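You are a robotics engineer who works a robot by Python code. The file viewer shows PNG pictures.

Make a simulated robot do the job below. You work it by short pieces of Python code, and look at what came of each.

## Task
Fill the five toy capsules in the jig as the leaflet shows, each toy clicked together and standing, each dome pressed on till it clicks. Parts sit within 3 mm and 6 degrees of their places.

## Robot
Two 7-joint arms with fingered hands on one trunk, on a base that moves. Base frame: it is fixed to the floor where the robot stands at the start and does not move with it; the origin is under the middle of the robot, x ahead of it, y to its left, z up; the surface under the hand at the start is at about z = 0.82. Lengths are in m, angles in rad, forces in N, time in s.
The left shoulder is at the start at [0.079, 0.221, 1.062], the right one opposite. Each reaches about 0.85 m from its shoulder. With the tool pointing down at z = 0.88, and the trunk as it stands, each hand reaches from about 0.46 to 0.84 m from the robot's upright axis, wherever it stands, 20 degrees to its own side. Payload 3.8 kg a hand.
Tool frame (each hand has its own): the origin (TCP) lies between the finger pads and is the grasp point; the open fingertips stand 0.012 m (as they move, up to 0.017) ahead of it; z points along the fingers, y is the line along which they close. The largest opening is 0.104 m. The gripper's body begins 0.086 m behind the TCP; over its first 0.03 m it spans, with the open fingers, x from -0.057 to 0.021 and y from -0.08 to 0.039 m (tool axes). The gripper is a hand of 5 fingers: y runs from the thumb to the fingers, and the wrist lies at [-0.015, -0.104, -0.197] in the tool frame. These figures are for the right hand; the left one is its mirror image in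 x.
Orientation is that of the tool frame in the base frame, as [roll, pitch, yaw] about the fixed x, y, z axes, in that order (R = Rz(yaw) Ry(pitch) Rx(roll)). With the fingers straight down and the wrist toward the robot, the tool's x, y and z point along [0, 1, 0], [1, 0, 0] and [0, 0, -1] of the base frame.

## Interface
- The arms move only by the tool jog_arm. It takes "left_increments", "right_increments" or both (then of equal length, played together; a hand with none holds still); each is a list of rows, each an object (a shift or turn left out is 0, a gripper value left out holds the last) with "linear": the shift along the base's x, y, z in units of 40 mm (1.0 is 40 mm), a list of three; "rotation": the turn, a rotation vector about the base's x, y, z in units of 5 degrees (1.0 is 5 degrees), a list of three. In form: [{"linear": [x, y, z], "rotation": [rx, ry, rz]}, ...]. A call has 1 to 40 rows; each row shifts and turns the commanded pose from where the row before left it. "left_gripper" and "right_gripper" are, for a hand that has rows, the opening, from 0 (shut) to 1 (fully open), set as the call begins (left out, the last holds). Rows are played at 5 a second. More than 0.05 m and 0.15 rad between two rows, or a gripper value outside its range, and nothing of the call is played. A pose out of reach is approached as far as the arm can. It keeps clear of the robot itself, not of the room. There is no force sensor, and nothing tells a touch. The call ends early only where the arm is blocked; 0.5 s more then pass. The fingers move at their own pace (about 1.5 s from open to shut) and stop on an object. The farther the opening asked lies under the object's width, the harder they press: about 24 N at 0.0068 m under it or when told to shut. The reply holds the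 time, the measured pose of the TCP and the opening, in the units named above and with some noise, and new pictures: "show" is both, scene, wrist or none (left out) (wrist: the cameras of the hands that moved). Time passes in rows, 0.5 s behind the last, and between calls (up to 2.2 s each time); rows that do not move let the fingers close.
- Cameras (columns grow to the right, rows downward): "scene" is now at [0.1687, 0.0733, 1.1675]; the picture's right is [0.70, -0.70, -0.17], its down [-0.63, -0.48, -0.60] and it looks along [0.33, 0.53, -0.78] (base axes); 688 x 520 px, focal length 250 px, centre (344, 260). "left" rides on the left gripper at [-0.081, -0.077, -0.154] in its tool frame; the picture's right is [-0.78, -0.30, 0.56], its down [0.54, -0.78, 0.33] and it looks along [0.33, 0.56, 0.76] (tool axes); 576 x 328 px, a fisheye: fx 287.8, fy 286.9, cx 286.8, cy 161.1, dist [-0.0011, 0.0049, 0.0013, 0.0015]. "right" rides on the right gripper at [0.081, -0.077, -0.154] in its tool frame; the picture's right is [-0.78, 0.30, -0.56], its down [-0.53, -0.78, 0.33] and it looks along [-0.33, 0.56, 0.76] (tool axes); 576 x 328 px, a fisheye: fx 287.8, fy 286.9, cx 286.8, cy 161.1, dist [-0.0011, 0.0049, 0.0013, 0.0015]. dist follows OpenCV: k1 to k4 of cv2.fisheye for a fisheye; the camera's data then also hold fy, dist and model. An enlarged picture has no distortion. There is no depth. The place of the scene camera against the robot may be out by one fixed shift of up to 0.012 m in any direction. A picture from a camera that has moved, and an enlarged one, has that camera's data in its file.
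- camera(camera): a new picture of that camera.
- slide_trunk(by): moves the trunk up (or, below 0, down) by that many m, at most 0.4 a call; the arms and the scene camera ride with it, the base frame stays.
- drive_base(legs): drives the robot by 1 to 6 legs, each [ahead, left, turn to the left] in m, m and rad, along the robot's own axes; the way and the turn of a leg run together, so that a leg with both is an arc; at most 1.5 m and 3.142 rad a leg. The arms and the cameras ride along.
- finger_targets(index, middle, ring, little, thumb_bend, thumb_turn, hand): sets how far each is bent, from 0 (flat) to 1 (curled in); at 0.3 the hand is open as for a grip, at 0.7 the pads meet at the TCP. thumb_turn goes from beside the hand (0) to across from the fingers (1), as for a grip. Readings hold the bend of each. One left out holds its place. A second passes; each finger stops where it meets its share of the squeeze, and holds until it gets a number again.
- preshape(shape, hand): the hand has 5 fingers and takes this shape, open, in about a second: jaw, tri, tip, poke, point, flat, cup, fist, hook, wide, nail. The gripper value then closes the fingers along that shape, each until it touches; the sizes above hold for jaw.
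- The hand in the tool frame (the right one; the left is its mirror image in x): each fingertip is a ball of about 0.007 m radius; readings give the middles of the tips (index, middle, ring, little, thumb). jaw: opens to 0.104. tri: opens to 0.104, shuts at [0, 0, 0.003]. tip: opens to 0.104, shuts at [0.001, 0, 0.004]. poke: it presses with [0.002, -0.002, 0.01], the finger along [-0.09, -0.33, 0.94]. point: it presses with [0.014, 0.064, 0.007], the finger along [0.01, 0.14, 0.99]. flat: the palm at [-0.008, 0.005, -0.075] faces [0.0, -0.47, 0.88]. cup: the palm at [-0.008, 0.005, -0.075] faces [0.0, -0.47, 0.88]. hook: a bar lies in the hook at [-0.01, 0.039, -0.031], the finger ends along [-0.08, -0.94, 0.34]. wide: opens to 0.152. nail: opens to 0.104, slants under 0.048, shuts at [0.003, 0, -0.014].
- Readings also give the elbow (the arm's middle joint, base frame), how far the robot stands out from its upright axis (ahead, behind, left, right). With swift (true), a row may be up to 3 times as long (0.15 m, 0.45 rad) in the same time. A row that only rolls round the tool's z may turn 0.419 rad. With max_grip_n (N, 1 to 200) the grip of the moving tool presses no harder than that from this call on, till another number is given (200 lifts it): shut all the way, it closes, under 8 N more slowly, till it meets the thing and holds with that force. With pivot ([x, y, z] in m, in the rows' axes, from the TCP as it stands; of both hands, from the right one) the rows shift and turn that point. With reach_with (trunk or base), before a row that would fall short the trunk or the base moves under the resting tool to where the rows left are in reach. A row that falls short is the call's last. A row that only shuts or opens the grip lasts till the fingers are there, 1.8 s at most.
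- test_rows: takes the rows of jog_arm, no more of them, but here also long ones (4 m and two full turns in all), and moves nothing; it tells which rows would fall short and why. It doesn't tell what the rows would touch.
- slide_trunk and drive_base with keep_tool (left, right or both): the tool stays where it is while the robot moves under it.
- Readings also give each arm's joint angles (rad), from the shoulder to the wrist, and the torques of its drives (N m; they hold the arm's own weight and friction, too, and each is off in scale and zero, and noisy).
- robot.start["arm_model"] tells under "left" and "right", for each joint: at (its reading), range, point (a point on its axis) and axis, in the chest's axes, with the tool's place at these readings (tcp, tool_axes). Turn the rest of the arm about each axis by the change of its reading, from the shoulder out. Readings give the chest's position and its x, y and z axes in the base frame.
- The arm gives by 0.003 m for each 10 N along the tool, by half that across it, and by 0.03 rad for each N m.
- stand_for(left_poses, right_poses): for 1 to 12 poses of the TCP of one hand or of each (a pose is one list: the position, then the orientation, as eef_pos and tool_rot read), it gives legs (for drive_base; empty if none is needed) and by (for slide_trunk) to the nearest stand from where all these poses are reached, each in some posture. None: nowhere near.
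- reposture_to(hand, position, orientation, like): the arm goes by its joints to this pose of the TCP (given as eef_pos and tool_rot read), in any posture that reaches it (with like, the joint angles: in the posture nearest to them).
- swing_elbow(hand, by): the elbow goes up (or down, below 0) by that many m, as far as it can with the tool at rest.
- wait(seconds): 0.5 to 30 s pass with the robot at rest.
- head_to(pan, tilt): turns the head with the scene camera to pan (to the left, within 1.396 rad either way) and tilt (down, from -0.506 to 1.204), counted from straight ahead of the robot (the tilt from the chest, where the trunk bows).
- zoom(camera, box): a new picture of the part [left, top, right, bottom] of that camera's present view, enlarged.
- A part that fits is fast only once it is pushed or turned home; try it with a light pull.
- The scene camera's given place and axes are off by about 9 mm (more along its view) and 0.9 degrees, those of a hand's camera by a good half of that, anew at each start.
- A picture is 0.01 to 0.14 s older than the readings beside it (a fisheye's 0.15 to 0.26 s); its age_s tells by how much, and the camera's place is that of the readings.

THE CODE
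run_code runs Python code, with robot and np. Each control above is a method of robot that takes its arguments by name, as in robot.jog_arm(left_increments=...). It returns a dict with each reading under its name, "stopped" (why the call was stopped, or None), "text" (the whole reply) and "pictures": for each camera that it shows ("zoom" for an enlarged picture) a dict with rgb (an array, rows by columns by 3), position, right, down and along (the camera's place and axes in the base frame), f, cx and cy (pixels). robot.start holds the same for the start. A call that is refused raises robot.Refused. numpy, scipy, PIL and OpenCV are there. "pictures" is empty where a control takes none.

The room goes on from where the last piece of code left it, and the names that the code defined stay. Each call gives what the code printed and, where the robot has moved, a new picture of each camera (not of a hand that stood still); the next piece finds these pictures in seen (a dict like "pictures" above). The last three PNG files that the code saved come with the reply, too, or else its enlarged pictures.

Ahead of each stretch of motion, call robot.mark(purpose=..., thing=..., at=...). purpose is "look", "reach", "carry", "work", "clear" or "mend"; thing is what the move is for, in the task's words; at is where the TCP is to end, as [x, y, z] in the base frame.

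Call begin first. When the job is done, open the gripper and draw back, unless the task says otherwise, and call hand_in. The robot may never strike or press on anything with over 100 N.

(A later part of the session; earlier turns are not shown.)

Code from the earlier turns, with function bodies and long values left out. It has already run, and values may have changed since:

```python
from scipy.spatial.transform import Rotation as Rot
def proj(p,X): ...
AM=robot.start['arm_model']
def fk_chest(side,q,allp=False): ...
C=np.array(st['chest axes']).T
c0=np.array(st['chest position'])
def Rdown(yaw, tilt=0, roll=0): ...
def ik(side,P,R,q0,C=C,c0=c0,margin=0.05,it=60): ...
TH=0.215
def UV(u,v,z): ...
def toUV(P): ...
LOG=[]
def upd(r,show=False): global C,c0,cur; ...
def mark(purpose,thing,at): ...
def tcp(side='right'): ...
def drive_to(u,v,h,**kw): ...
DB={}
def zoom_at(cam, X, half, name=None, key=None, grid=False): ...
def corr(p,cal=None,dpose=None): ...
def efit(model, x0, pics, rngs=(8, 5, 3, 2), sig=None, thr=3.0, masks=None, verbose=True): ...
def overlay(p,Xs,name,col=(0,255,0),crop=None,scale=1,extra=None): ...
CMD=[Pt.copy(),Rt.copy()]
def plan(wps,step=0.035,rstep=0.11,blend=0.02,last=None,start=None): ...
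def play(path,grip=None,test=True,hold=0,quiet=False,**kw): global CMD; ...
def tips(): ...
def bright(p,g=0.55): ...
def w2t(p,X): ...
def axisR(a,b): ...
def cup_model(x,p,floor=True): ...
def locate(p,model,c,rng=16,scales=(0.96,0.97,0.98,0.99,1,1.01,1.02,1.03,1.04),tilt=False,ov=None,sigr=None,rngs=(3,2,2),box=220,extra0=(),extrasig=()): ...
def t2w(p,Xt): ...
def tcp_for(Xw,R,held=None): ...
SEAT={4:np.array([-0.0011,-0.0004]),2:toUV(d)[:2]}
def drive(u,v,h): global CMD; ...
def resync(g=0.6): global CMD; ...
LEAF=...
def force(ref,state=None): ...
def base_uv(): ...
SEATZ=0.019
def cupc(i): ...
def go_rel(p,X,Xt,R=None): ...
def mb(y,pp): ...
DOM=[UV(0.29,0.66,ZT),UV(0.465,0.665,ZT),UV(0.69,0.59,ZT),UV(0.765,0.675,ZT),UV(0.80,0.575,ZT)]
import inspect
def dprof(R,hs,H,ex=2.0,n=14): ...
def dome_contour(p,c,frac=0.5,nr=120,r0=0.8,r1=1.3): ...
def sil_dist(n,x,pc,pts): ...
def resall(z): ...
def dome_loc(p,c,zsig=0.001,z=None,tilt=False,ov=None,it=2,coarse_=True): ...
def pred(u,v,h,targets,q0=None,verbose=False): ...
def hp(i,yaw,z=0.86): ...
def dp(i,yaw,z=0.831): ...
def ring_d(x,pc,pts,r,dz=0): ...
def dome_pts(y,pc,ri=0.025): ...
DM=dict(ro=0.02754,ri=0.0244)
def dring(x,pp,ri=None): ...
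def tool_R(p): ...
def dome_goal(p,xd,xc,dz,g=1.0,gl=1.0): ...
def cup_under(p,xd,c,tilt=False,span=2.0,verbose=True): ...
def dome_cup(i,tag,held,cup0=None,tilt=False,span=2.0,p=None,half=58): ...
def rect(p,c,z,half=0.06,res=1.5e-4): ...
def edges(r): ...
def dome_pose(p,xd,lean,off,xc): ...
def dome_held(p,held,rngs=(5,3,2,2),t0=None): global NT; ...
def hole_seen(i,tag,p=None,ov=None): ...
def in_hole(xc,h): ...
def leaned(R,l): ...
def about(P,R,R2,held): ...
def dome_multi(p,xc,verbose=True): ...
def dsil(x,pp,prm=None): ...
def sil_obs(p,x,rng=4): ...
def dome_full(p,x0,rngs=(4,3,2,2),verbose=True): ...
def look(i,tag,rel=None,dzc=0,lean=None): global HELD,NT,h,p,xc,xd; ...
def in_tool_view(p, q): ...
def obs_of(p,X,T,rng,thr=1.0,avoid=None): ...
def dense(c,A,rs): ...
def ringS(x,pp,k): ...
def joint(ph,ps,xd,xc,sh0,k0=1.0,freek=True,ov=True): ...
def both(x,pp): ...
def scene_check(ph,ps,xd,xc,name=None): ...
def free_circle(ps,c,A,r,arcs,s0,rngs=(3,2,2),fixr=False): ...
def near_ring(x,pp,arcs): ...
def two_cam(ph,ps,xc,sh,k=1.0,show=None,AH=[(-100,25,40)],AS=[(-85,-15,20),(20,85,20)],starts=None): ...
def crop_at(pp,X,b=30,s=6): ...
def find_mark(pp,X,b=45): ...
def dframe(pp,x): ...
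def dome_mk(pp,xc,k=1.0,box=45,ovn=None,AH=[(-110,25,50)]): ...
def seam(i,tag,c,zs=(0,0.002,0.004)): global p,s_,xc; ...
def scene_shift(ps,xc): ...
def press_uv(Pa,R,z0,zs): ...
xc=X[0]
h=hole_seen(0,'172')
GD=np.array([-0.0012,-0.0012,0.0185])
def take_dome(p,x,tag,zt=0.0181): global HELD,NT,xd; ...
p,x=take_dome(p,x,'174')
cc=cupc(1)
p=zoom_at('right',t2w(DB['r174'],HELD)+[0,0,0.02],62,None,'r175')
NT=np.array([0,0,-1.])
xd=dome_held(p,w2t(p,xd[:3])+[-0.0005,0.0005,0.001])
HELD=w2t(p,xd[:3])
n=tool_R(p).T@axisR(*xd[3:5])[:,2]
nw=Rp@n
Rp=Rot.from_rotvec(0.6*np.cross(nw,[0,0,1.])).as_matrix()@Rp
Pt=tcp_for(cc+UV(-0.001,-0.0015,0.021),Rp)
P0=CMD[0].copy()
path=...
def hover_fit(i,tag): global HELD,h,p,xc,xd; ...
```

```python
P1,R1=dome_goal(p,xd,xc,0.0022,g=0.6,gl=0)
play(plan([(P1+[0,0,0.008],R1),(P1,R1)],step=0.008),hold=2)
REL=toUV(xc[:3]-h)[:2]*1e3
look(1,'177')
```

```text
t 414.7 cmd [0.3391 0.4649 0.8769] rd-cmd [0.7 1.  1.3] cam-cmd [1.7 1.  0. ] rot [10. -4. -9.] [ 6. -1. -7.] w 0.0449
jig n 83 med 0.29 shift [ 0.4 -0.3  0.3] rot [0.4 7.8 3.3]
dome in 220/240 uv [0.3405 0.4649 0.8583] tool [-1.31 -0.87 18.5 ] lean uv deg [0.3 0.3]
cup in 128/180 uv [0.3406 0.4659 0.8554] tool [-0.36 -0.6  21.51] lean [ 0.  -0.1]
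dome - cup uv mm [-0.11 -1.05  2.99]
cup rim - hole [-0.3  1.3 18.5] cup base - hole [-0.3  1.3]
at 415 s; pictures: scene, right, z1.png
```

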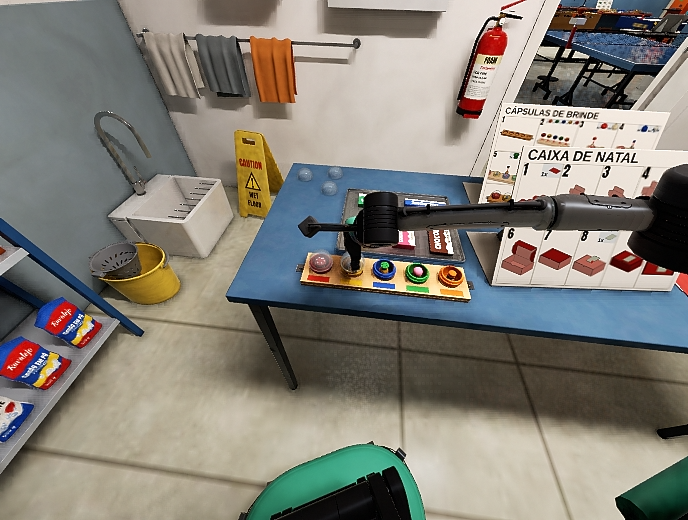

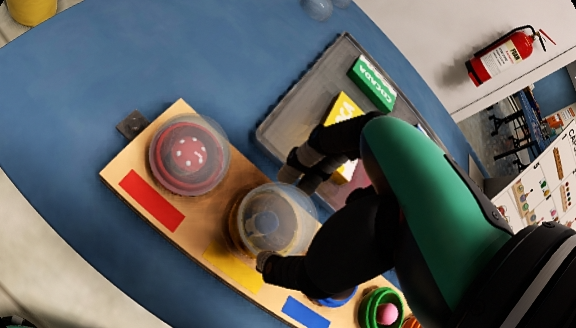

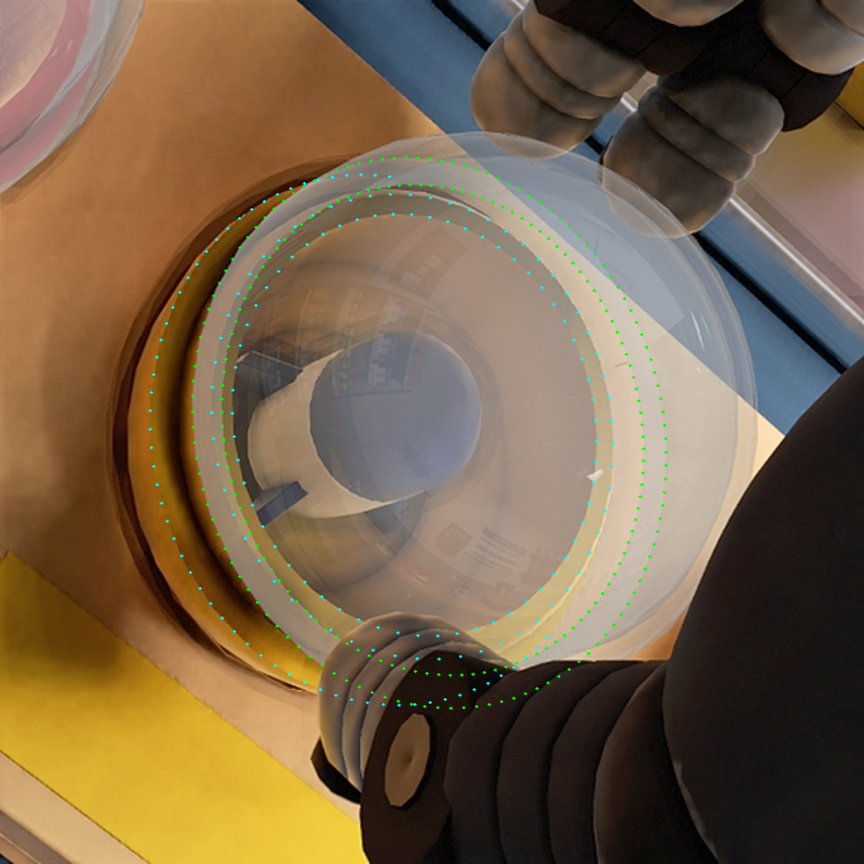

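```python
P0,R0=CMD[0].copy(),CMD[1].copy(); ref0=cur
play([(P0+UV(0,0.0009,-z*1e-3),R0) for z in (1,3,5.2,7.5)],hold=2); force(ref0)
h=hole_seen(1,'178')
for x in seam(1,'178',h+UV(*REL,0)*1e-3+[0,0,SEATZ],zs=(0,)): in_hole(x,h)
```

```text
t 416.1 cmd [0.3391 0.4658 0.8694] rd-cmd [0.7 1.5 0.1] cam-cmd [ 1.6  1.5 -0.4] rot [10. -4. -9.] [ 7. -2. -9.] w 0.0446
dtau [-0.55 -1.02 -0.26 -0.01  0.1   0.   -0.02] force on hand N [ 0.3 -0.2  0.9]
jig n 73 med 0.35 shift [ 0.7  0.2 -0.2] rot [0.3 6.4 0.9]
cup in 111/180 uv [0.3405 0.4654 0.8549] tool [-2.13 -0.82 13.97] lean [-0.2 -0.2]
cup rim - hole [-0.8  0.3 18.6] cup base - hole [-0.7  0.4]
at 416 s; pictures: scene, right, a.png, b.png
```

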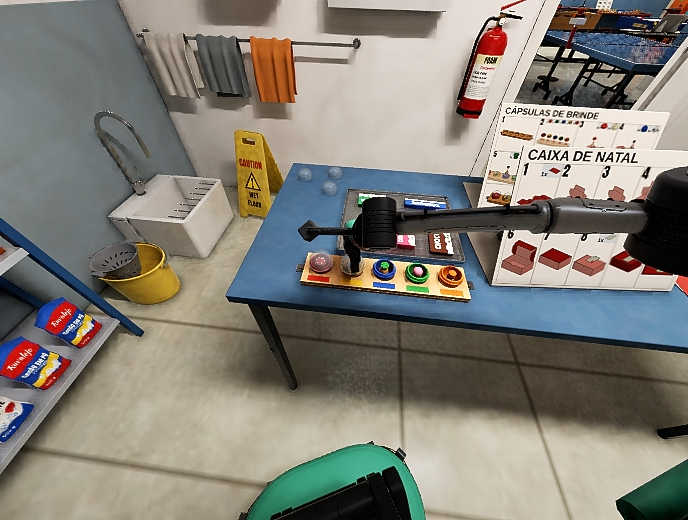

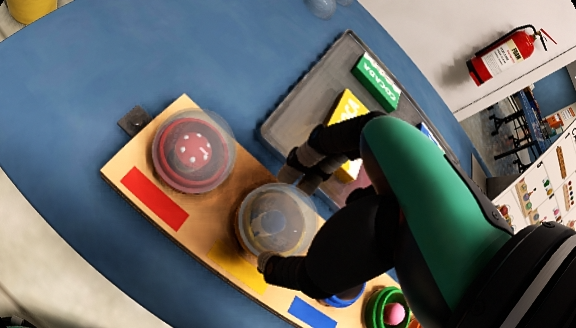

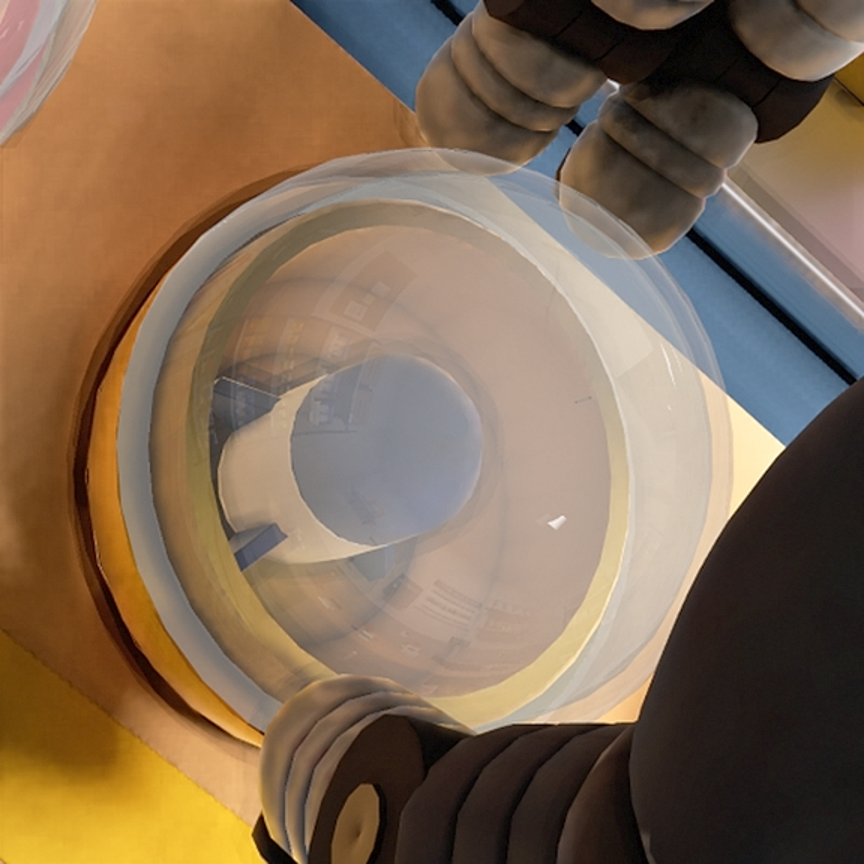

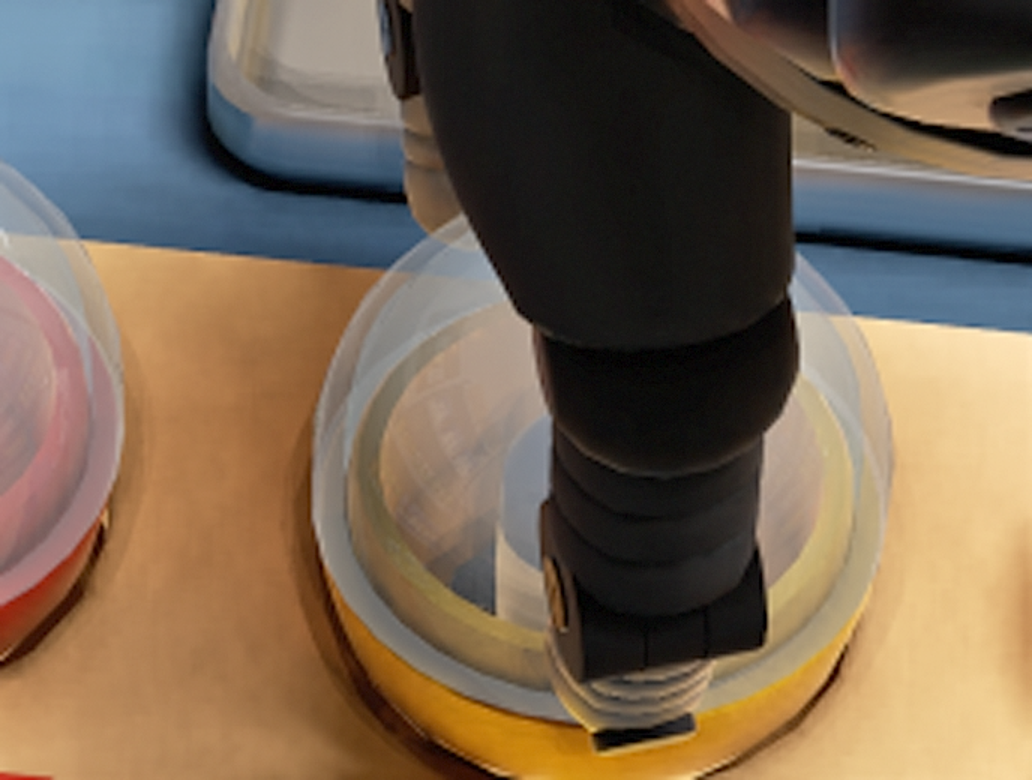

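```python
Pa,R0=CMD[0].copy(),CMD[1].copy(); ref0=cur
mark('work','dome on the yellow cup',Pa-[0,0,0.003])
play(press_uv(Pa,R0,1.5,(1.5,4,7,10,13,15)),hold=2,grip=0.034,max_grip_n=15); force(ref0); tips()
h=hole_seen(1,'179')
for x in seam(1,'179',h+UV(-0.7,0.3,0)*1e-3+[0,0,SEATZ],zs=(0,)): in_hole(x,h)
```

```text
t 417.8 cmd [0.3364 0.4639 0.8544] rd-cmd [ 3.   4.7 11.7] cam-cmd [ 2.6  4.6 11. ] rot [ 17. -12.  -8.] [ 15. -10. -10.] w 0.0438
dtau [-9.5   0.63 -9.52 -0.43  3.24 -0.22 -0.19] force on hand N [ 3.6 -0.1 22.2]
tips [[9.3, 28.0, 4.1], [-8.4, 28.7, 4.7], [0.3, -30.0, 2.8]] bend [0.54, 0.53, 1.0, 1.0, 0.53, 1.0]
jig n 70 med 0.41 shift [-0.1  0.3 -0. ] rot [0.2 7.9 0.4]
cup in 124/180 uv [0.3391 0.4664 0.8547] tool [-2.3  -0.62 10.63] lean [-0.7 -0.1]
cup rim - hole [-1.3  1.2 18.2] cup base - hole [-1.   1.3]
at 418 s; pictures: scene, right, a.png, b.png
```

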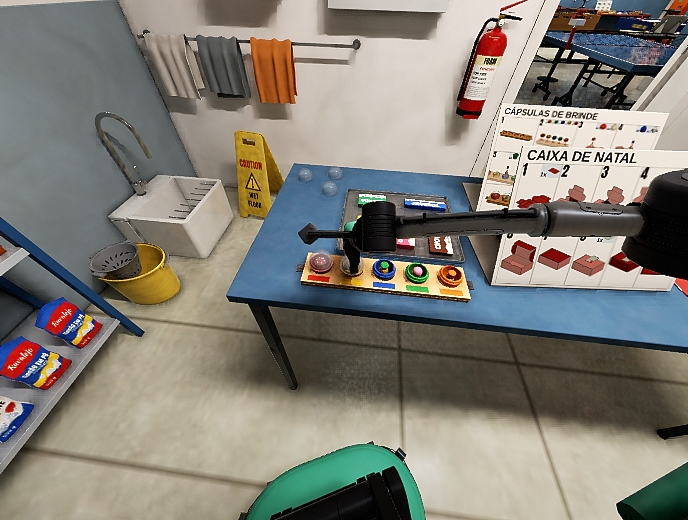

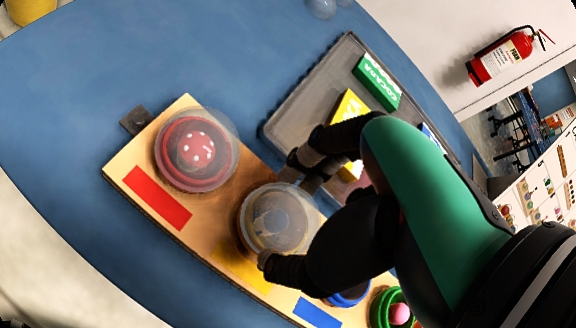

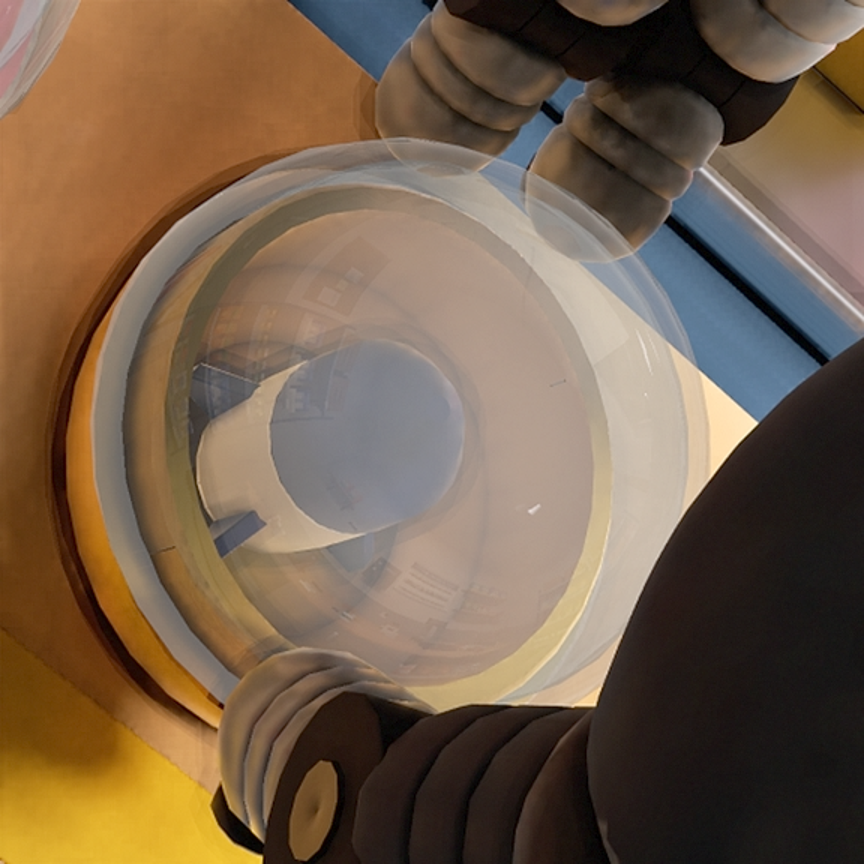

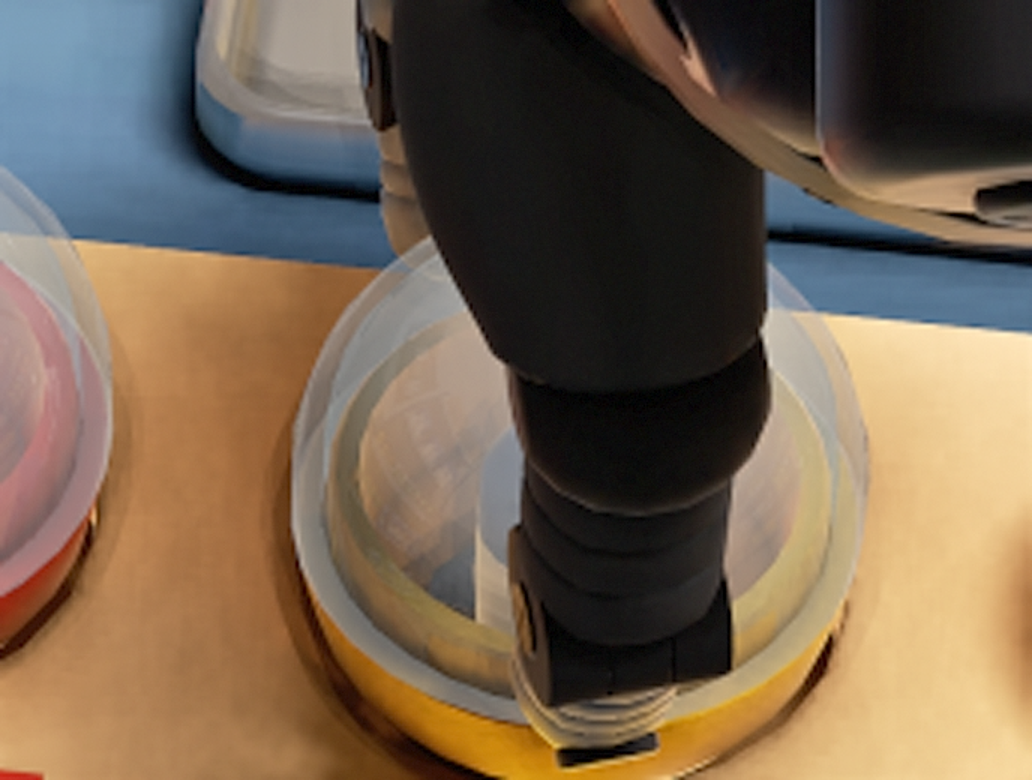

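```python
mark('work','dome on the yellow cup (pull test)',Pa+[0,0,0.0035])
path=press_uv(Pa,R0,1.5,(10,5,1.5))+[(Pa+UV(0.0002,-0.0002,0.001),R0),(Pa+UV(0.0005,-0.0004,0.0035),R0)]
play(path,hold=2,grip=0.040,max_grip_n=7); force(ref0); tips()
h=hole_seen(1,'180')
for x in seam(1,'180',h+UV(-0.3,0.3,0)*1e-3+[0,0,SEATZ],zs=(0,0.003)): in_hole(x,h)
```

```text
t 419.3 cmd [0.3396 0.4654 0.8729] rd-cmd [ 0.5  2.9 -0.5] cam-cmd [ 0.3  2.6 -1. ] rot [ 7. -2. -9.] [ 9. -1. -8.] w 0.0432
dtau [ 0.65  0.42  0.2  -0.02 -0.13  0.04  0.01] force on hand N [-0.3 -0.  -0.7]
tips [[9.3, 28.0, 4.1], [-8.4, 28.7, 4.7], [0.2, -30.7, 2.9]] bend [0.53, 0.53, 1.0, 1.0, 0.54, 1.0]
jig n 81 med 0.38 shift [-0.   0.3  0.3] rot [0.7 7.9 2.4]
cup in 88/180 uv [0.3399 0.466  0.8585] tool [-2.24 -0.71 13.32] lean [0.5 0.6]
cup in 119/180 uv [0.3397 0.4662 0.8592] tool [-1.98 -0.86 12.68] lean [-0.2 -0.2]
cup rim - hole [-0.6  0.7 21.7] cup base - hole [-0.8  0.5]
cup rim - hole [-0.8  0.9 22.3] cup base - hole [-0.7  1. ]
at 419 s; pictures: scene, right, a.png, b.png
```

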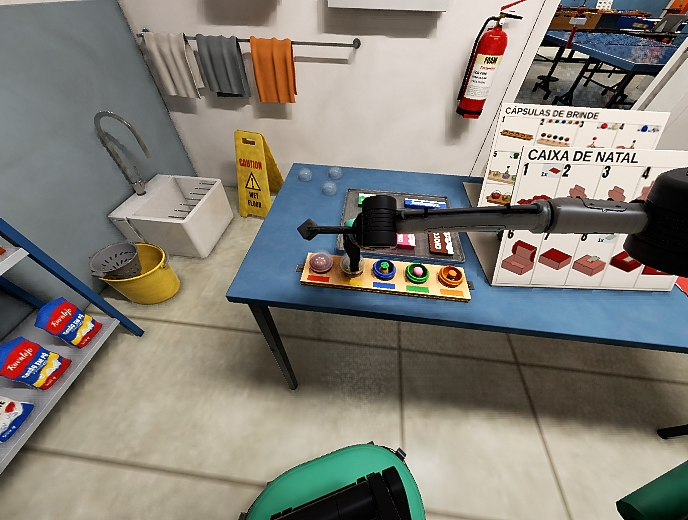

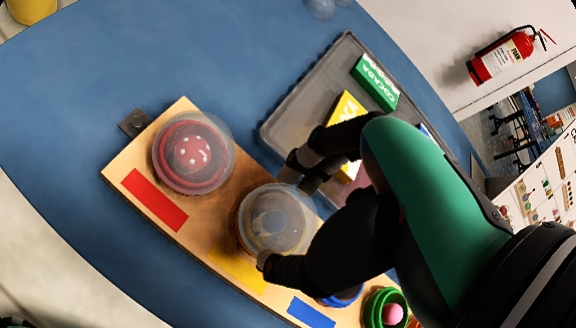

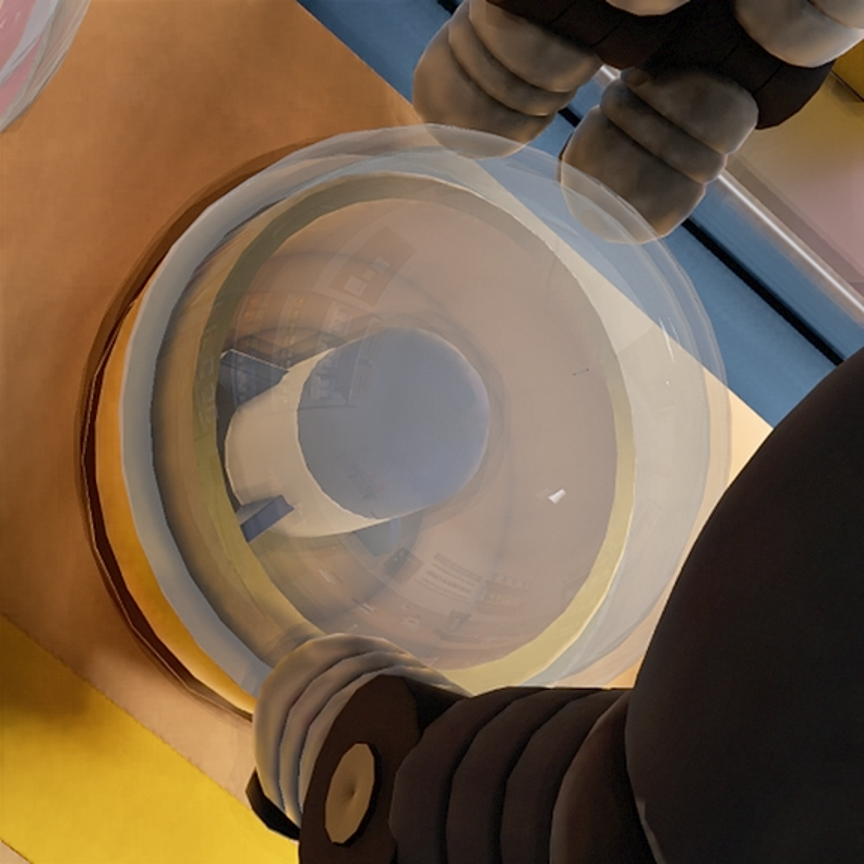

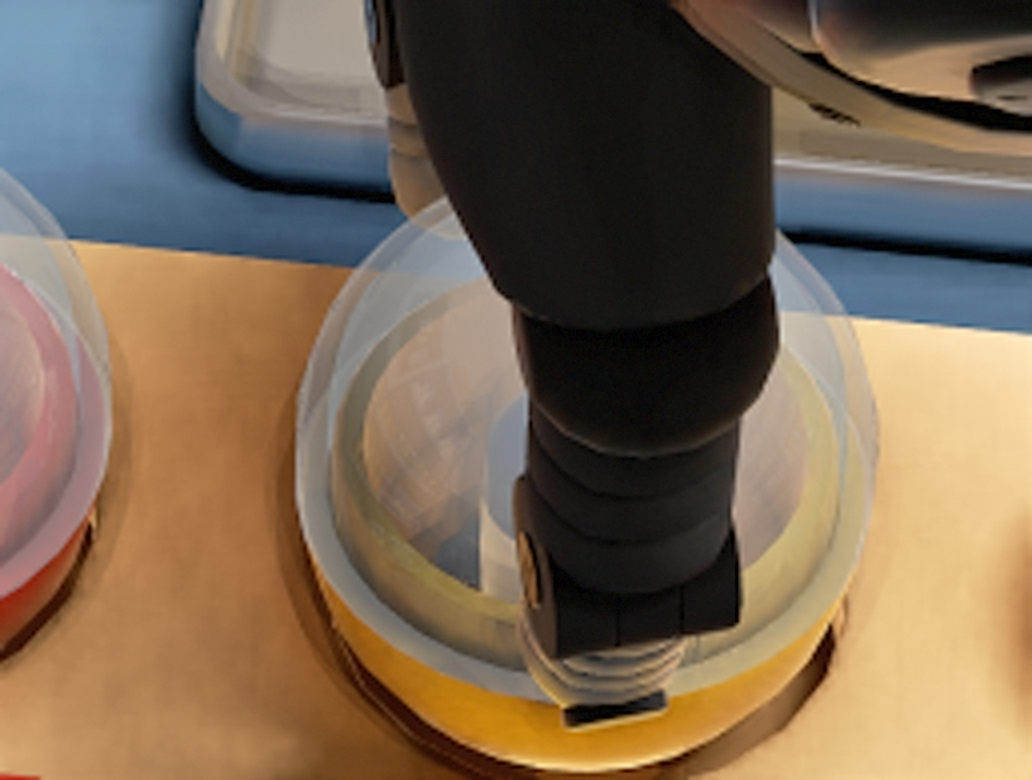

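```python
def set_down(i,name,dxy,dz):
    P0,R0=CMD[0].copy(),CMD[1].copy(); ref=cur; P1=P0+UV(dxy[0],dxy[1],-dz)*1e-3
    mark('carry',name+' capsule back into its hole',P1)
    play([(P0+UV(dxy[0],dxy[1],-dz*t)*1e-3,R0) for t in (0.33,0.7,1)],hold=2); force(ref)
set_down(1,'yellow',(0.4,-0.9),4.8)
h=hole_seen(1,'181')
for x in seam(1,'181',h+UV(0,0.3,0)*1e-3+[0,0,SEATZ],zs=(0,)): in_hole(x,h)
```

```text
t 420.4 cmd [0.34   0.4645 0.8681] rd-cmd [ 1.3  1.1 -0.3] cam-cmd [ 2.3  0.4 -1.3] rot [ 7. -3. -7.] [ 7. -3. -9.] w 0.0434
dtau [-0.9   1.1  -0.95  0.07  0.32 -0.15 -0.03] force on hand N [0.6 0.8 1.5]
jig n 72 med 0.36 shift [ 1.9 -1.5 -0.8] rot [0.1 5.8 0.9]
cup in 125/180 uv [0.3421 0.4629 0.854 ] tool [-2.12 -0.9  12.68] lean [-0.1 -0.2]
cup rim - hole [-0.3 -0.5 18.3] cup base - hole [-0.3 -0.4]
at 420 s; pictures: scene, right, a.png, b.png
```

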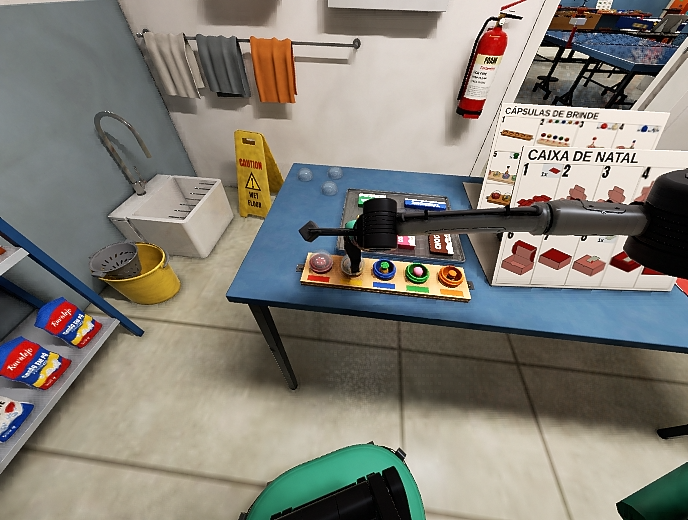

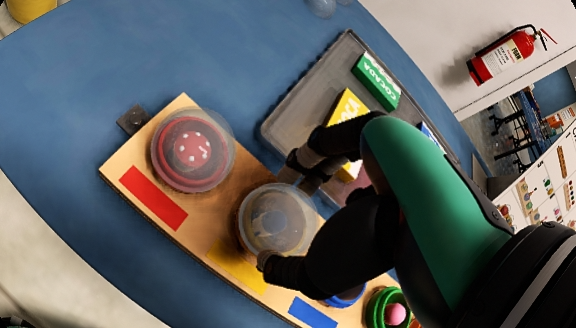

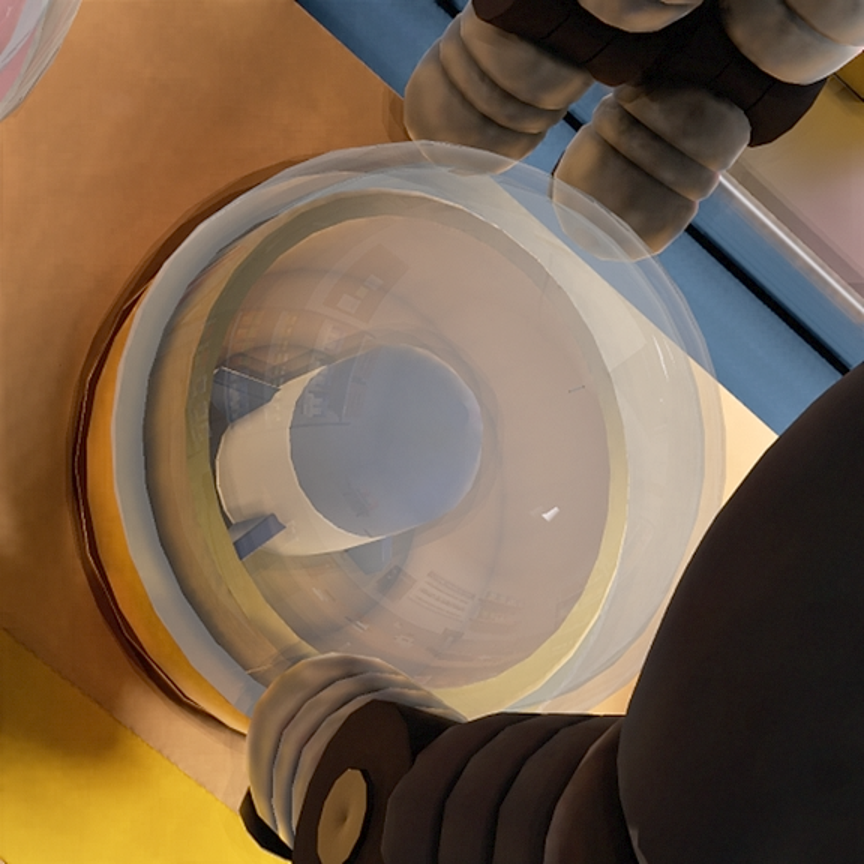

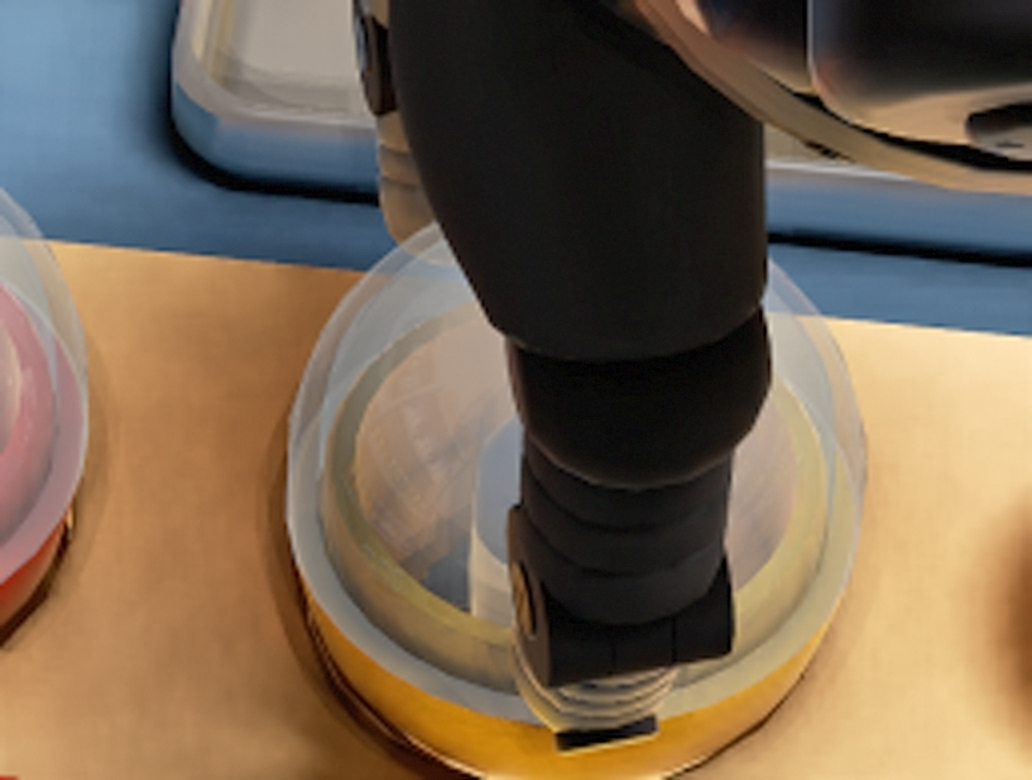

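```python
SEAT[1]=np.array([-0.0003,-0.0005])
x_,y_,th_=cur['robot x, y, heading']; rg=np.array(AM['right']['range'])
def stand(u,v,hh,dz=0):
    Rz=Rot.from_euler('z',TH+hh-th_).as_matrix(); return Rz@C,UV(u,v,dz)+Rz@(c0-[x_,y_,0])
q_now=np.array(cur['right_joint angles']); _,_,pts0,_=fk_chest('right',q_now,True); print('shoulder',toUV(C@pts0[1]+c0),'base',base_uv())
def reach1(C2,c2,P,R,q):
    q2,e,pts=ik('right',P,R,q,C2,c2,margin=0.05,it=50)
    E=np.vstack([np.linspace(pts[1],pts[3],12),np.linspace(pts[3],pts[5],14)]); return q2,e,min(np.linalg.norm(E[:,None]-L[None],axis=2).min() for L in LEAF),pts
res=[]
for u in (-0.02,-0.05):
  for v in (0.6,0.66,0.72,0.78,0.84,0.9):
    for hh in (0.0,0.2,0.4,0.6,0.8):
        C2,c2=stand(u,v,hh); sh=toUV(C2@pts0[1]+c2); out=[]
        for i in (2,3,4):
            d=toUV(DOM[i])-sh; b=min((reach1(C2,c2,*dp(i,np.arctan2(d[1],d[0])+o,0.838),np.array([1.4,0.3,-1.55,0.9,0.9,-0.95,0.9]))[1] for o in (0,-0.3))); out.append(b)
        for i in (2,3,4):
            b=min((reach1(C2,c2,*hp(i,yw,0.868),np.array([1.37,1.4,-1.62,2.2,0.7,-1.05,1.35]))[1] for yw in (-0.3,-0.6,-0.9))); out.append(b)
        res.append((max(out),u,v,hh,sh[:2].round(3),np.round(out,3)))
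for r in sorted(res,key=lambda r:r[0])[:14]: print(r[1:])
```

```text
shoulder [-0.0679  0.2331  1.1919] base [-0.1891  0.42  ]
(-0.02, 0.84, 0.6, array([0.134, 0.679]), array([0., 0., 0., 0., 0., 0.]))
(-0.02, 0.9, 0.6, array([0.134, 0.739]), array([0., 0., 0., 0., 0., 0.]))
(-0.05, 0.84, 0.8, array([0.133, 0.712]), array([0., 0., 0., 0., 0., 0.]))
(-0.05, 0.84, 0.6, array([0.104, 0.679]), array([0., 0., 0., 0., 0., 0.]))
(-0.05, 0.78, 0.6, array([0.104, 0.619]), array([0., 0., 0., 0., 0., 0.]))
(-0.05, 0.9, 0.8, array([0.133, 0.772]), array([0., 0., 0., 0., 0., 0.]))
(-0.02, 0.78, 0.6, array([0.134, 0.619]), array([0., 0., 0., 0., 0., 0.]))
(-0.02, 0.84, 0.4, array([0.098, 0.651]), array([0., 0., 0., 0., 0., 0.]))
(-0.05, 0.78, 0.8, array([0.133, 0.652]), array([0.   , 0.   , 0.   , 0.001, 0.   , 0.   ]))
(-0.02, 0.78, 0.4, array([0.098, 0.591]), array([0.   , 0.   , 0.   , 0.001, 0.   , 0.   ]))
(-0.02, 0.9, 0.4, array([0.098, 0.711]), array([0.   , 0.   , 0.002, 0.   , 0.   , 0.   ]))
(-0.05, 0.9, 0.6, array([0.104, 0.739]), array([0.   , 0.   , 0.002, 0.   , 0.   , 0.   ]))
(-0.02, 0.78, 0.8, array([0.163, 0.652]), array([0.   , 0.   , 0.   , 0.01 , 0.01 , 0.014]))
(-0.02, 0.84, 0.8, array([0.163, 0.712]), array([0.   , 0.   , 0.   , 0.009, 0.013, 0.014]))
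at 420 s; pictures: none, as the robot has not moved
```

```python
last=None
for l in LOG:
    b=np.array(l['robot x, y, heading'])
    if last is None or np.abs(b-last).max()>0.01:
        uv=toUV(np.r_[b[:2],0])[:2]; d=np.array([0.27,0.71])-uv; print(l['time_s'],uv.round(3),round(b[2]-TH,2),'leg dist %.3f bearing %.2f'%(np.linalg.norm(d),np.arctan2(d[1],d[0])-(b[2]-TH)),l['stands out'],l['stopped']); last=b
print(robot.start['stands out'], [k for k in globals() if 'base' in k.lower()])
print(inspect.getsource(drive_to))
for yw in (-0.35,-0.6):
    print('yaw',yw)
    pred(-0.04,0.80,0.58,[dp(2,-0.2,0.838),hp(2,yw,0.868),dp(4,-0.2,0.838),hp(3,yw,0.868),dp(3,0.0,0.838),hp(4,yw,0.868)],verbose=True)
print(toUV(cur['left_eef_pos']),toUV(cur['left_elbow']))
```

```text
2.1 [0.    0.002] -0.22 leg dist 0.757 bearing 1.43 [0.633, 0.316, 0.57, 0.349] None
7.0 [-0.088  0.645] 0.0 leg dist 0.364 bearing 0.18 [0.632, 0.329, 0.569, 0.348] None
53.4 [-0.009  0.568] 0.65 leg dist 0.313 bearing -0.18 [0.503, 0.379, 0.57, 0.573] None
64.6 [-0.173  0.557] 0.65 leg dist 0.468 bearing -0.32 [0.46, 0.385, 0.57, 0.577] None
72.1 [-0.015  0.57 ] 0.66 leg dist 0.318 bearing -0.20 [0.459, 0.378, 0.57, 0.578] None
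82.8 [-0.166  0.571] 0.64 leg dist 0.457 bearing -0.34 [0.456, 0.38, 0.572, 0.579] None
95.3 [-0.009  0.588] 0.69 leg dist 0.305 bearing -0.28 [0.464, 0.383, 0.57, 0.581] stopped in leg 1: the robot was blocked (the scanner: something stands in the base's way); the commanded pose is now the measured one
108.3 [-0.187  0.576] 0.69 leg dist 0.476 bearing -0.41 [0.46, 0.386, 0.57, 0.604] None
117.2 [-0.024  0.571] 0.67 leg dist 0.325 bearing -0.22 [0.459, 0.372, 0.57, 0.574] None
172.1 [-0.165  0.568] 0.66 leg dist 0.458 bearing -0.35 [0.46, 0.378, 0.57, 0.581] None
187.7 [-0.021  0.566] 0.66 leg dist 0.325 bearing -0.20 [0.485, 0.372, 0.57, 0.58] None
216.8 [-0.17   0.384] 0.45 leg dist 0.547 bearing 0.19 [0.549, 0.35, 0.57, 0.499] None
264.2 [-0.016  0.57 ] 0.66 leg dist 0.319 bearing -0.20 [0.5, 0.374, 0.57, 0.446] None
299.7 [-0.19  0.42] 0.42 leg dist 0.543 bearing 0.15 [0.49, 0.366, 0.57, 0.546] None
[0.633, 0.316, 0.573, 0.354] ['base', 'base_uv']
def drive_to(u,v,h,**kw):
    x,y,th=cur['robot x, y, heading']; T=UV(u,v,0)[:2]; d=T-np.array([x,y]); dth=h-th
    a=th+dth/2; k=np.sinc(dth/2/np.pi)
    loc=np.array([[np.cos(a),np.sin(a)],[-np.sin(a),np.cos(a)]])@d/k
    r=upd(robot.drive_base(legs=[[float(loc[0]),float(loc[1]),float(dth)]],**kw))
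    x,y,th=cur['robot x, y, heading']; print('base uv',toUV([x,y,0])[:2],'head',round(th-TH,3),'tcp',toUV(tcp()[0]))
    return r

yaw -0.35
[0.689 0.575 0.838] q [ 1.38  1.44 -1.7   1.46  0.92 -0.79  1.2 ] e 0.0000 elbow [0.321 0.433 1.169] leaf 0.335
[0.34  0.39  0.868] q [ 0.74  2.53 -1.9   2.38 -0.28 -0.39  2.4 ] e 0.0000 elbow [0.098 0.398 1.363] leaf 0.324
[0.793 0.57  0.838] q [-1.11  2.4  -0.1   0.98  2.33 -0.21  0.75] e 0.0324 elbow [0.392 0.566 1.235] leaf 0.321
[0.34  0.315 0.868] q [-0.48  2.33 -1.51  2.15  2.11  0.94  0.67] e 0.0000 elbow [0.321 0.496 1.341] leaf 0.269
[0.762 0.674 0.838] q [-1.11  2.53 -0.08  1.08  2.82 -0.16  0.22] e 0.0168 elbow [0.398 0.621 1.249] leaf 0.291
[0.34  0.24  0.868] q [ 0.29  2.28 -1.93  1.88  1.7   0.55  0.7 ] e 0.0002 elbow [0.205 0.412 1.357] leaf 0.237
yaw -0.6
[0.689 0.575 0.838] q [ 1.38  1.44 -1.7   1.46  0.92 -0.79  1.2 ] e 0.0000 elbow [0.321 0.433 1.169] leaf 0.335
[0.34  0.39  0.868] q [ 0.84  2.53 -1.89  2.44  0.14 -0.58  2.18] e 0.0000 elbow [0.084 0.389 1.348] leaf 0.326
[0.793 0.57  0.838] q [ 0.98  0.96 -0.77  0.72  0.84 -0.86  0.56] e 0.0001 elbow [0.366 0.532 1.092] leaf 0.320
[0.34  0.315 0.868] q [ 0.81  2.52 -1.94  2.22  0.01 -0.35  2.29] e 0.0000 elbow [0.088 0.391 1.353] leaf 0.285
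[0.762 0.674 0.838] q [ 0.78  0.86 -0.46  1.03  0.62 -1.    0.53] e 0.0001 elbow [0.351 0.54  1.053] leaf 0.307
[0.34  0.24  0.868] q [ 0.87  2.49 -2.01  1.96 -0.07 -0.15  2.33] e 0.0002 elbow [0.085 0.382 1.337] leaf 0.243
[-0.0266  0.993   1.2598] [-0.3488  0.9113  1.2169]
at 420 s; pictures: none, as the robot has not moved
```

```python
def ik_pref(C2,c2,P,R,q0):
    q=np.array(q0,float)
    # walk in the null space toward a posture away from the limits
    for k in range(12):
        q,e,pts=ik('right',P,R,q,C2,c2,margin=0.04,it=15)
        if k<11: q=q+0.25*(np.array([1.3,1.0,-1.5,1.6,0.7,-1.1,1.3])-q)*np.array([1,0.3,1,0,1,0.3,0.3])
    return q,e,pts
for (u,v,hh) in [(-0.02,0.80,0.4),(-0.025,0.76,0.45),(-0.02,0.70,0.5),(-0.02,0.86,0.45)]:
    C2,c2=stand(u,v,hh); sh=toUV(C2@pts0[1]+c2); print('stand',u,v,hh,'shoulder',sh.round(3))
    for i in (3,4):
        d=toUV(DOM[i])-sh; q,e,pts=ik_pref(C2,c2,*dp(i,np.arctan2(d[1],d[0])-0.1,0.838),[1.4,0.3,-1.55,0.9,0.9,-0.95,0.9]); print('  dome',i,'%.3f'%np.hypot(*d[:2]),q.round(2),'e %.4f'%e)
    for i in (2,4):
        for yw in (-0.6,-0.95):
            q,e,pts=ik_pref(C2,c2,*hp(i,yw,0.868),[1.37,1.4,-1.62,2.2,0.7,-1.05,1.35]); print('  hole',i,yw,q.round(2),'e %.4f'%e,'elbow',toUV(pts[3]).round(2))
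```

```text
stand -0.02 0.8 0.4 shoulder [0.098 0.611 1.192]
  dome 3 0.667 [ 1.29  0.79 -1.39  0.92  0.98 -0.82  0.75] e 0.0000
  dome 4 0.696 [ 1.28  0.75 -1.29  0.58  1.08 -0.76  0.54] e 0.0001
  hole 2 -0.6 [ 1.2   2.44 -1.9   2.47  0.41 -0.77  1.68] e 0.0003 elbow [0.01 0.34 1.27]
  hole 2 -0.95 [ 1.12  2.29 -1.79  2.47  0.51 -1.07  2.03] e 0.0050 elbow [0.05 0.33 1.27]
  hole 4 -0.6 [ 1.13  2.45 -1.89  2.03  0.78 -0.34  1.28] e 0.0001 elbow [0.01 0.35 1.29]
  hole 4 -0.95 [ 1.21  2.42 -1.87  2.09  0.7  -0.69  1.62] e 0.0000 elbow [0.01 0.34 1.27]
stand -0.025 0.76 0.45 shoulder [0.103 0.577 1.192]
  dome 3 0.666 [ 1.29  0.79 -1.4   0.92  0.98 -0.82  0.75] e 0.0000
  dome 4 0.691 [ 1.28  0.8  -1.32  0.66  1.07 -0.77  0.6 ] e 0.0000
  hole 2 -0.6 [ 1.17  2.38 -1.9   2.47  0.4  -0.81  1.78] e 0.0224 elbow [0.04 0.3  1.28]
  hole 2 -0.95 [ 0.9   2.2  -1.64  2.47  0.56 -1.08  2.22] e 0.0241 elbow [0.12 0.3  1.29]
  hole 4 -0.6 [ 1.16  2.53 -1.92  2.15  0.64 -0.42  1.41] e 0.0001 elbow [0.01 0.32 1.29]
  hole 4 -0.95 [ 1.21  2.48 -1.89  2.21  0.63 -0.76  1.72] e 0.0000 elbow [0.02 0.31 1.28]
stand -0.02 0.7 0.5 shoulder [0.117 0.524 1.192]
  dome 3 0.663 [ 1.3   0.77 -1.4   0.95  0.97 -0.82  0.77] e 0.0000
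  dome 4 0.678 [ 1.28  0.85 -1.36  0.81  1.04 -0.79  0.69] e 0.0000
  hole 2 -0.6 [ 0.79  2.19 -1.67  2.47  0.34 -0.85  2.15] e 0.0575 elbow [0.15 0.25 1.3 ]
  hole 2 -0.95 [ 0.33  2.08 -1.15  2.47  0.67 -1.14  2.52] e 0.0523 elbow [0.23 0.28 1.31]
  hole 4 -0.6 [ 0.9   2.53 -1.9   2.34  0.19 -0.47  2.04] e 0.0000 elbow [0.06 0.28 1.34]
  hole 4 -0.95 [ 1.15  2.53 -1.92  2.38  0.51 -0.85  1.92] e 0.0001 elbow [0.04 0.26 1.29]
stand -0.02 0.86 0.45 shoulder [0.108 0.677 1.192]
  dome 3 0.654 [ 1.27  0.98 -1.42  1.02  1.   -0.8   0.84] e 0.0000
  dome 4 0.694 [ 1.25  0.91 -1.29  0.62  1.13 -0.75  0.57] e 0.0000
  hole 2 -0.6 [ 1.09  2.53 -1.91  2.32  0.44 -0.52  1.67] e 0.0002 elbow [0.02 0.42 1.3 ]
  hole 2 -0.95 [ 1.19  2.47 -1.89  2.36  0.54 -0.88  1.86] e 0.0000 elbow [0.02 0.41 1.28]
  hole 4 -0.6 [ 0.91  2.38 -1.93  1.8   0.81 -0.05  1.39] e 0.0000 elbow [0.07 0.41 1.32]
  hole 4 -0.95 [ 1.18  2.44 -1.91  1.88  0.86 -0.5   1.45] e 0.0001 elbow [0.03 0.41 1.28]
at 420 s; pictures: none, as the robot has not moved
```

```python
for st in [(-0.14,0.66,0.5),(-0.13,0.68,0.4),(-0.19,0.57,0.66)]:
    C2,c2=stand(*st); print(st,'shoulder',toUV(C2@pts0[1]+c2).round(3))
    if st[1]>0.6: pred(*st,[dp(2,0.05,0.88),dp(2,0.05,0.838),hp(2,-0.2,0.895),hp(2,-0.2,0.868)],verbose=True)
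    else: pred(*st,[hp(3,0.0,0.895),hp(3,0.0,0.868),hp(4,-0.15,0.895),hp(4,-0.15,0.868)],verbose=True)
# where the hand would ride during the drive
def ride(P,R,st):
    u,v,hh=st; Rz=Rot.from_euler('z',TH+hh-th_).as_matrix(); return toUV(UV(u,v,0)+Rz@(P-[x_,y_,0]))
print(ride(CMD[0],CMD[1],(-0.13,0.68,0.4)))
```

```text
(-0.14, 0.66, 0.5) shoulder [-0.003  0.484  1.192]
[0.689 0.575 0.88 ] q [ 1.47  0.74 -1.58  0.69  1.25 -0.78  0.57] e 0.0000 elbow [0.283 0.442 1.145] leaf 0.312
[0.689 0.575 0.838] q [ 1.39  0.66 -1.57  0.54  1.29 -0.7   0.51] e 0.0000 elbow [0.281 0.464 1.124] leaf 0.348
[0.34  0.39  0.895] q [ 1.39  2.14 -1.76  2.43  0.64 -0.94  1.38] e 0.0000 elbow [0.011 0.192 1.222] leaf 0.283
[0.34  0.39  0.868] q [ 1.39  2.08 -1.85  2.39  0.54 -0.91  1.46] e 0.0001 elbow [0.024 0.193 1.217] leaf 0.324
(-0.13, 0.68, 0.4) shoulder [-0.012  0.491  1.192]
[0.689 0.575 0.88 ] q [ 1.47  0.6  -1.56  0.58  1.28 -0.78  0.48] e 0.0000 elbow [0.276 0.462 1.141] leaf 0.316
[0.689 0.575 0.838] q [ 1.39  0.49 -1.53  0.37  1.34 -0.69  0.36] e 0.0002 elbow [0.273 0.493 1.119] leaf 0.362
[0.34  0.39  0.895] q [ 1.42  2.04 -1.76  2.4   0.67 -0.95  1.32] e 0.0000 elbow [0.    0.199 1.212] leaf 0.288
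[0.34  0.39  0.868] q [ 1.41  1.99 -1.84  2.36  0.57 -0.91  1.4 ] e 0.0001 elbow [0.013 0.199 1.208] leaf 0.324
(-0.19, 0.57, 0.66) shoulder [-0.027  0.418  1.192]
[0.34  0.315 0.895] q [ 1.3   2.27 -1.72  2.32  0.77 -0.69  1.16] e 0.0000 elbow [-0.001  0.131  1.247] leaf 0.268
[0.34  0.315 0.868] q [ 1.33  2.22 -1.83  2.28  0.66 -0.67  1.24] e 0.0001 elbow [0.011 0.13  1.235] leaf 0.258
[0.34  0.24  0.895] q [ 1.26  2.37 -1.74  2.22  0.84 -0.61  1.14] e 0.0000 elbow [-0.026  0.133  1.262] leaf 0.241
[0.34  0.24  0.868] q [ 1.31  2.32 -1.84  2.18  0.73 -0.59  1.21] e 0.0001 elbow [-0.017  0.13   1.246] leaf 0.229
[0.3998 0.7165 0.8681]
at 420 s; pictures: none, as the robot has not moved
```

```python
pred(-0.09,0.735,0.35,[dp(2,0.0,0.88),dp(2,0.0,0.838),hp(2,-0.25,0.895),hp(2,-0.25,0.868)],verbose=True)
P0,R0=CMD[0].copy(),CMD[1].copy()
mark('clear','yellow capsule',P0+[0,0,0.05])
play([(P0+[0,0,0.0003],R0)],grip=0.070,hold=1,max_grip_n=200,quiet=True)
play(plan([(P0+[0,0,0.03],R0),(P0+UV(0.02,0,0.055),Rdown(TH+0.15))],step=0.025))
Rg=Rdown(TH+0.0); Ph=DOM[2]-Rg@GD+UV(-0.001,-0.0015,0); Ph[2]=0.874
mark('reach','dome for the blue cup',np.r_[Ph[:2],0.839])
drive(-0.09,0.735,0.35); resync(1.0)
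p=zoom_at('scene',DOM[2]+[0,0,0.012],22,None,'s182'); x=dome_loc(p,DOM[2],0.0005,ov='z1.png')
```

```text
[0.689 0.575 0.88 ] q [ 1.48  0.82 -1.61  0.96  1.16 -0.81  0.7 ] e 0.0000 elbow [0.289 0.434 1.15 ] leaf 0.325
[0.689 0.575 0.838] q [ 1.41  0.77 -1.63  0.87  1.16 -0.72  0.7 ] e 0.0002 elbow [0.29  0.447 1.132] leaf 0.341
[0.34  0.39  0.895] q [ 1.37  2.19 -1.76  2.42  0.68 -0.83  1.25] e 0.0000 elbow [-0.025  0.253  1.229] leaf 0.301
[0.34  0.39  0.868] q [ 1.38  2.14 -1.85  2.38  0.57 -0.8   1.33] e 0.0002 elbow [-0.012  0.25   1.222] leaf 0.328
t 423.6 cmd [0.36   0.4645 0.9231] rd-cmd [-0.5  3.2  0.9] cam-cmd [ 0.6  3.6 -0.8] rot [ 6. -1. -7.] [ 6.  1. -7.] w 0.0697
base uv [-0.0967  0.7316] head 0.343 tcp [0.4605 0.7398 0.9226]
t 426.2 z 0.9226 chest [-0.2491, 0.6961, 1.1942] elbow [0.2706 0.3994 1.1629]
dome uv [0.689  0.5774 0.8191] n 90 in1 84
at 426 s; pictures: scene, right, left, z1.png
```

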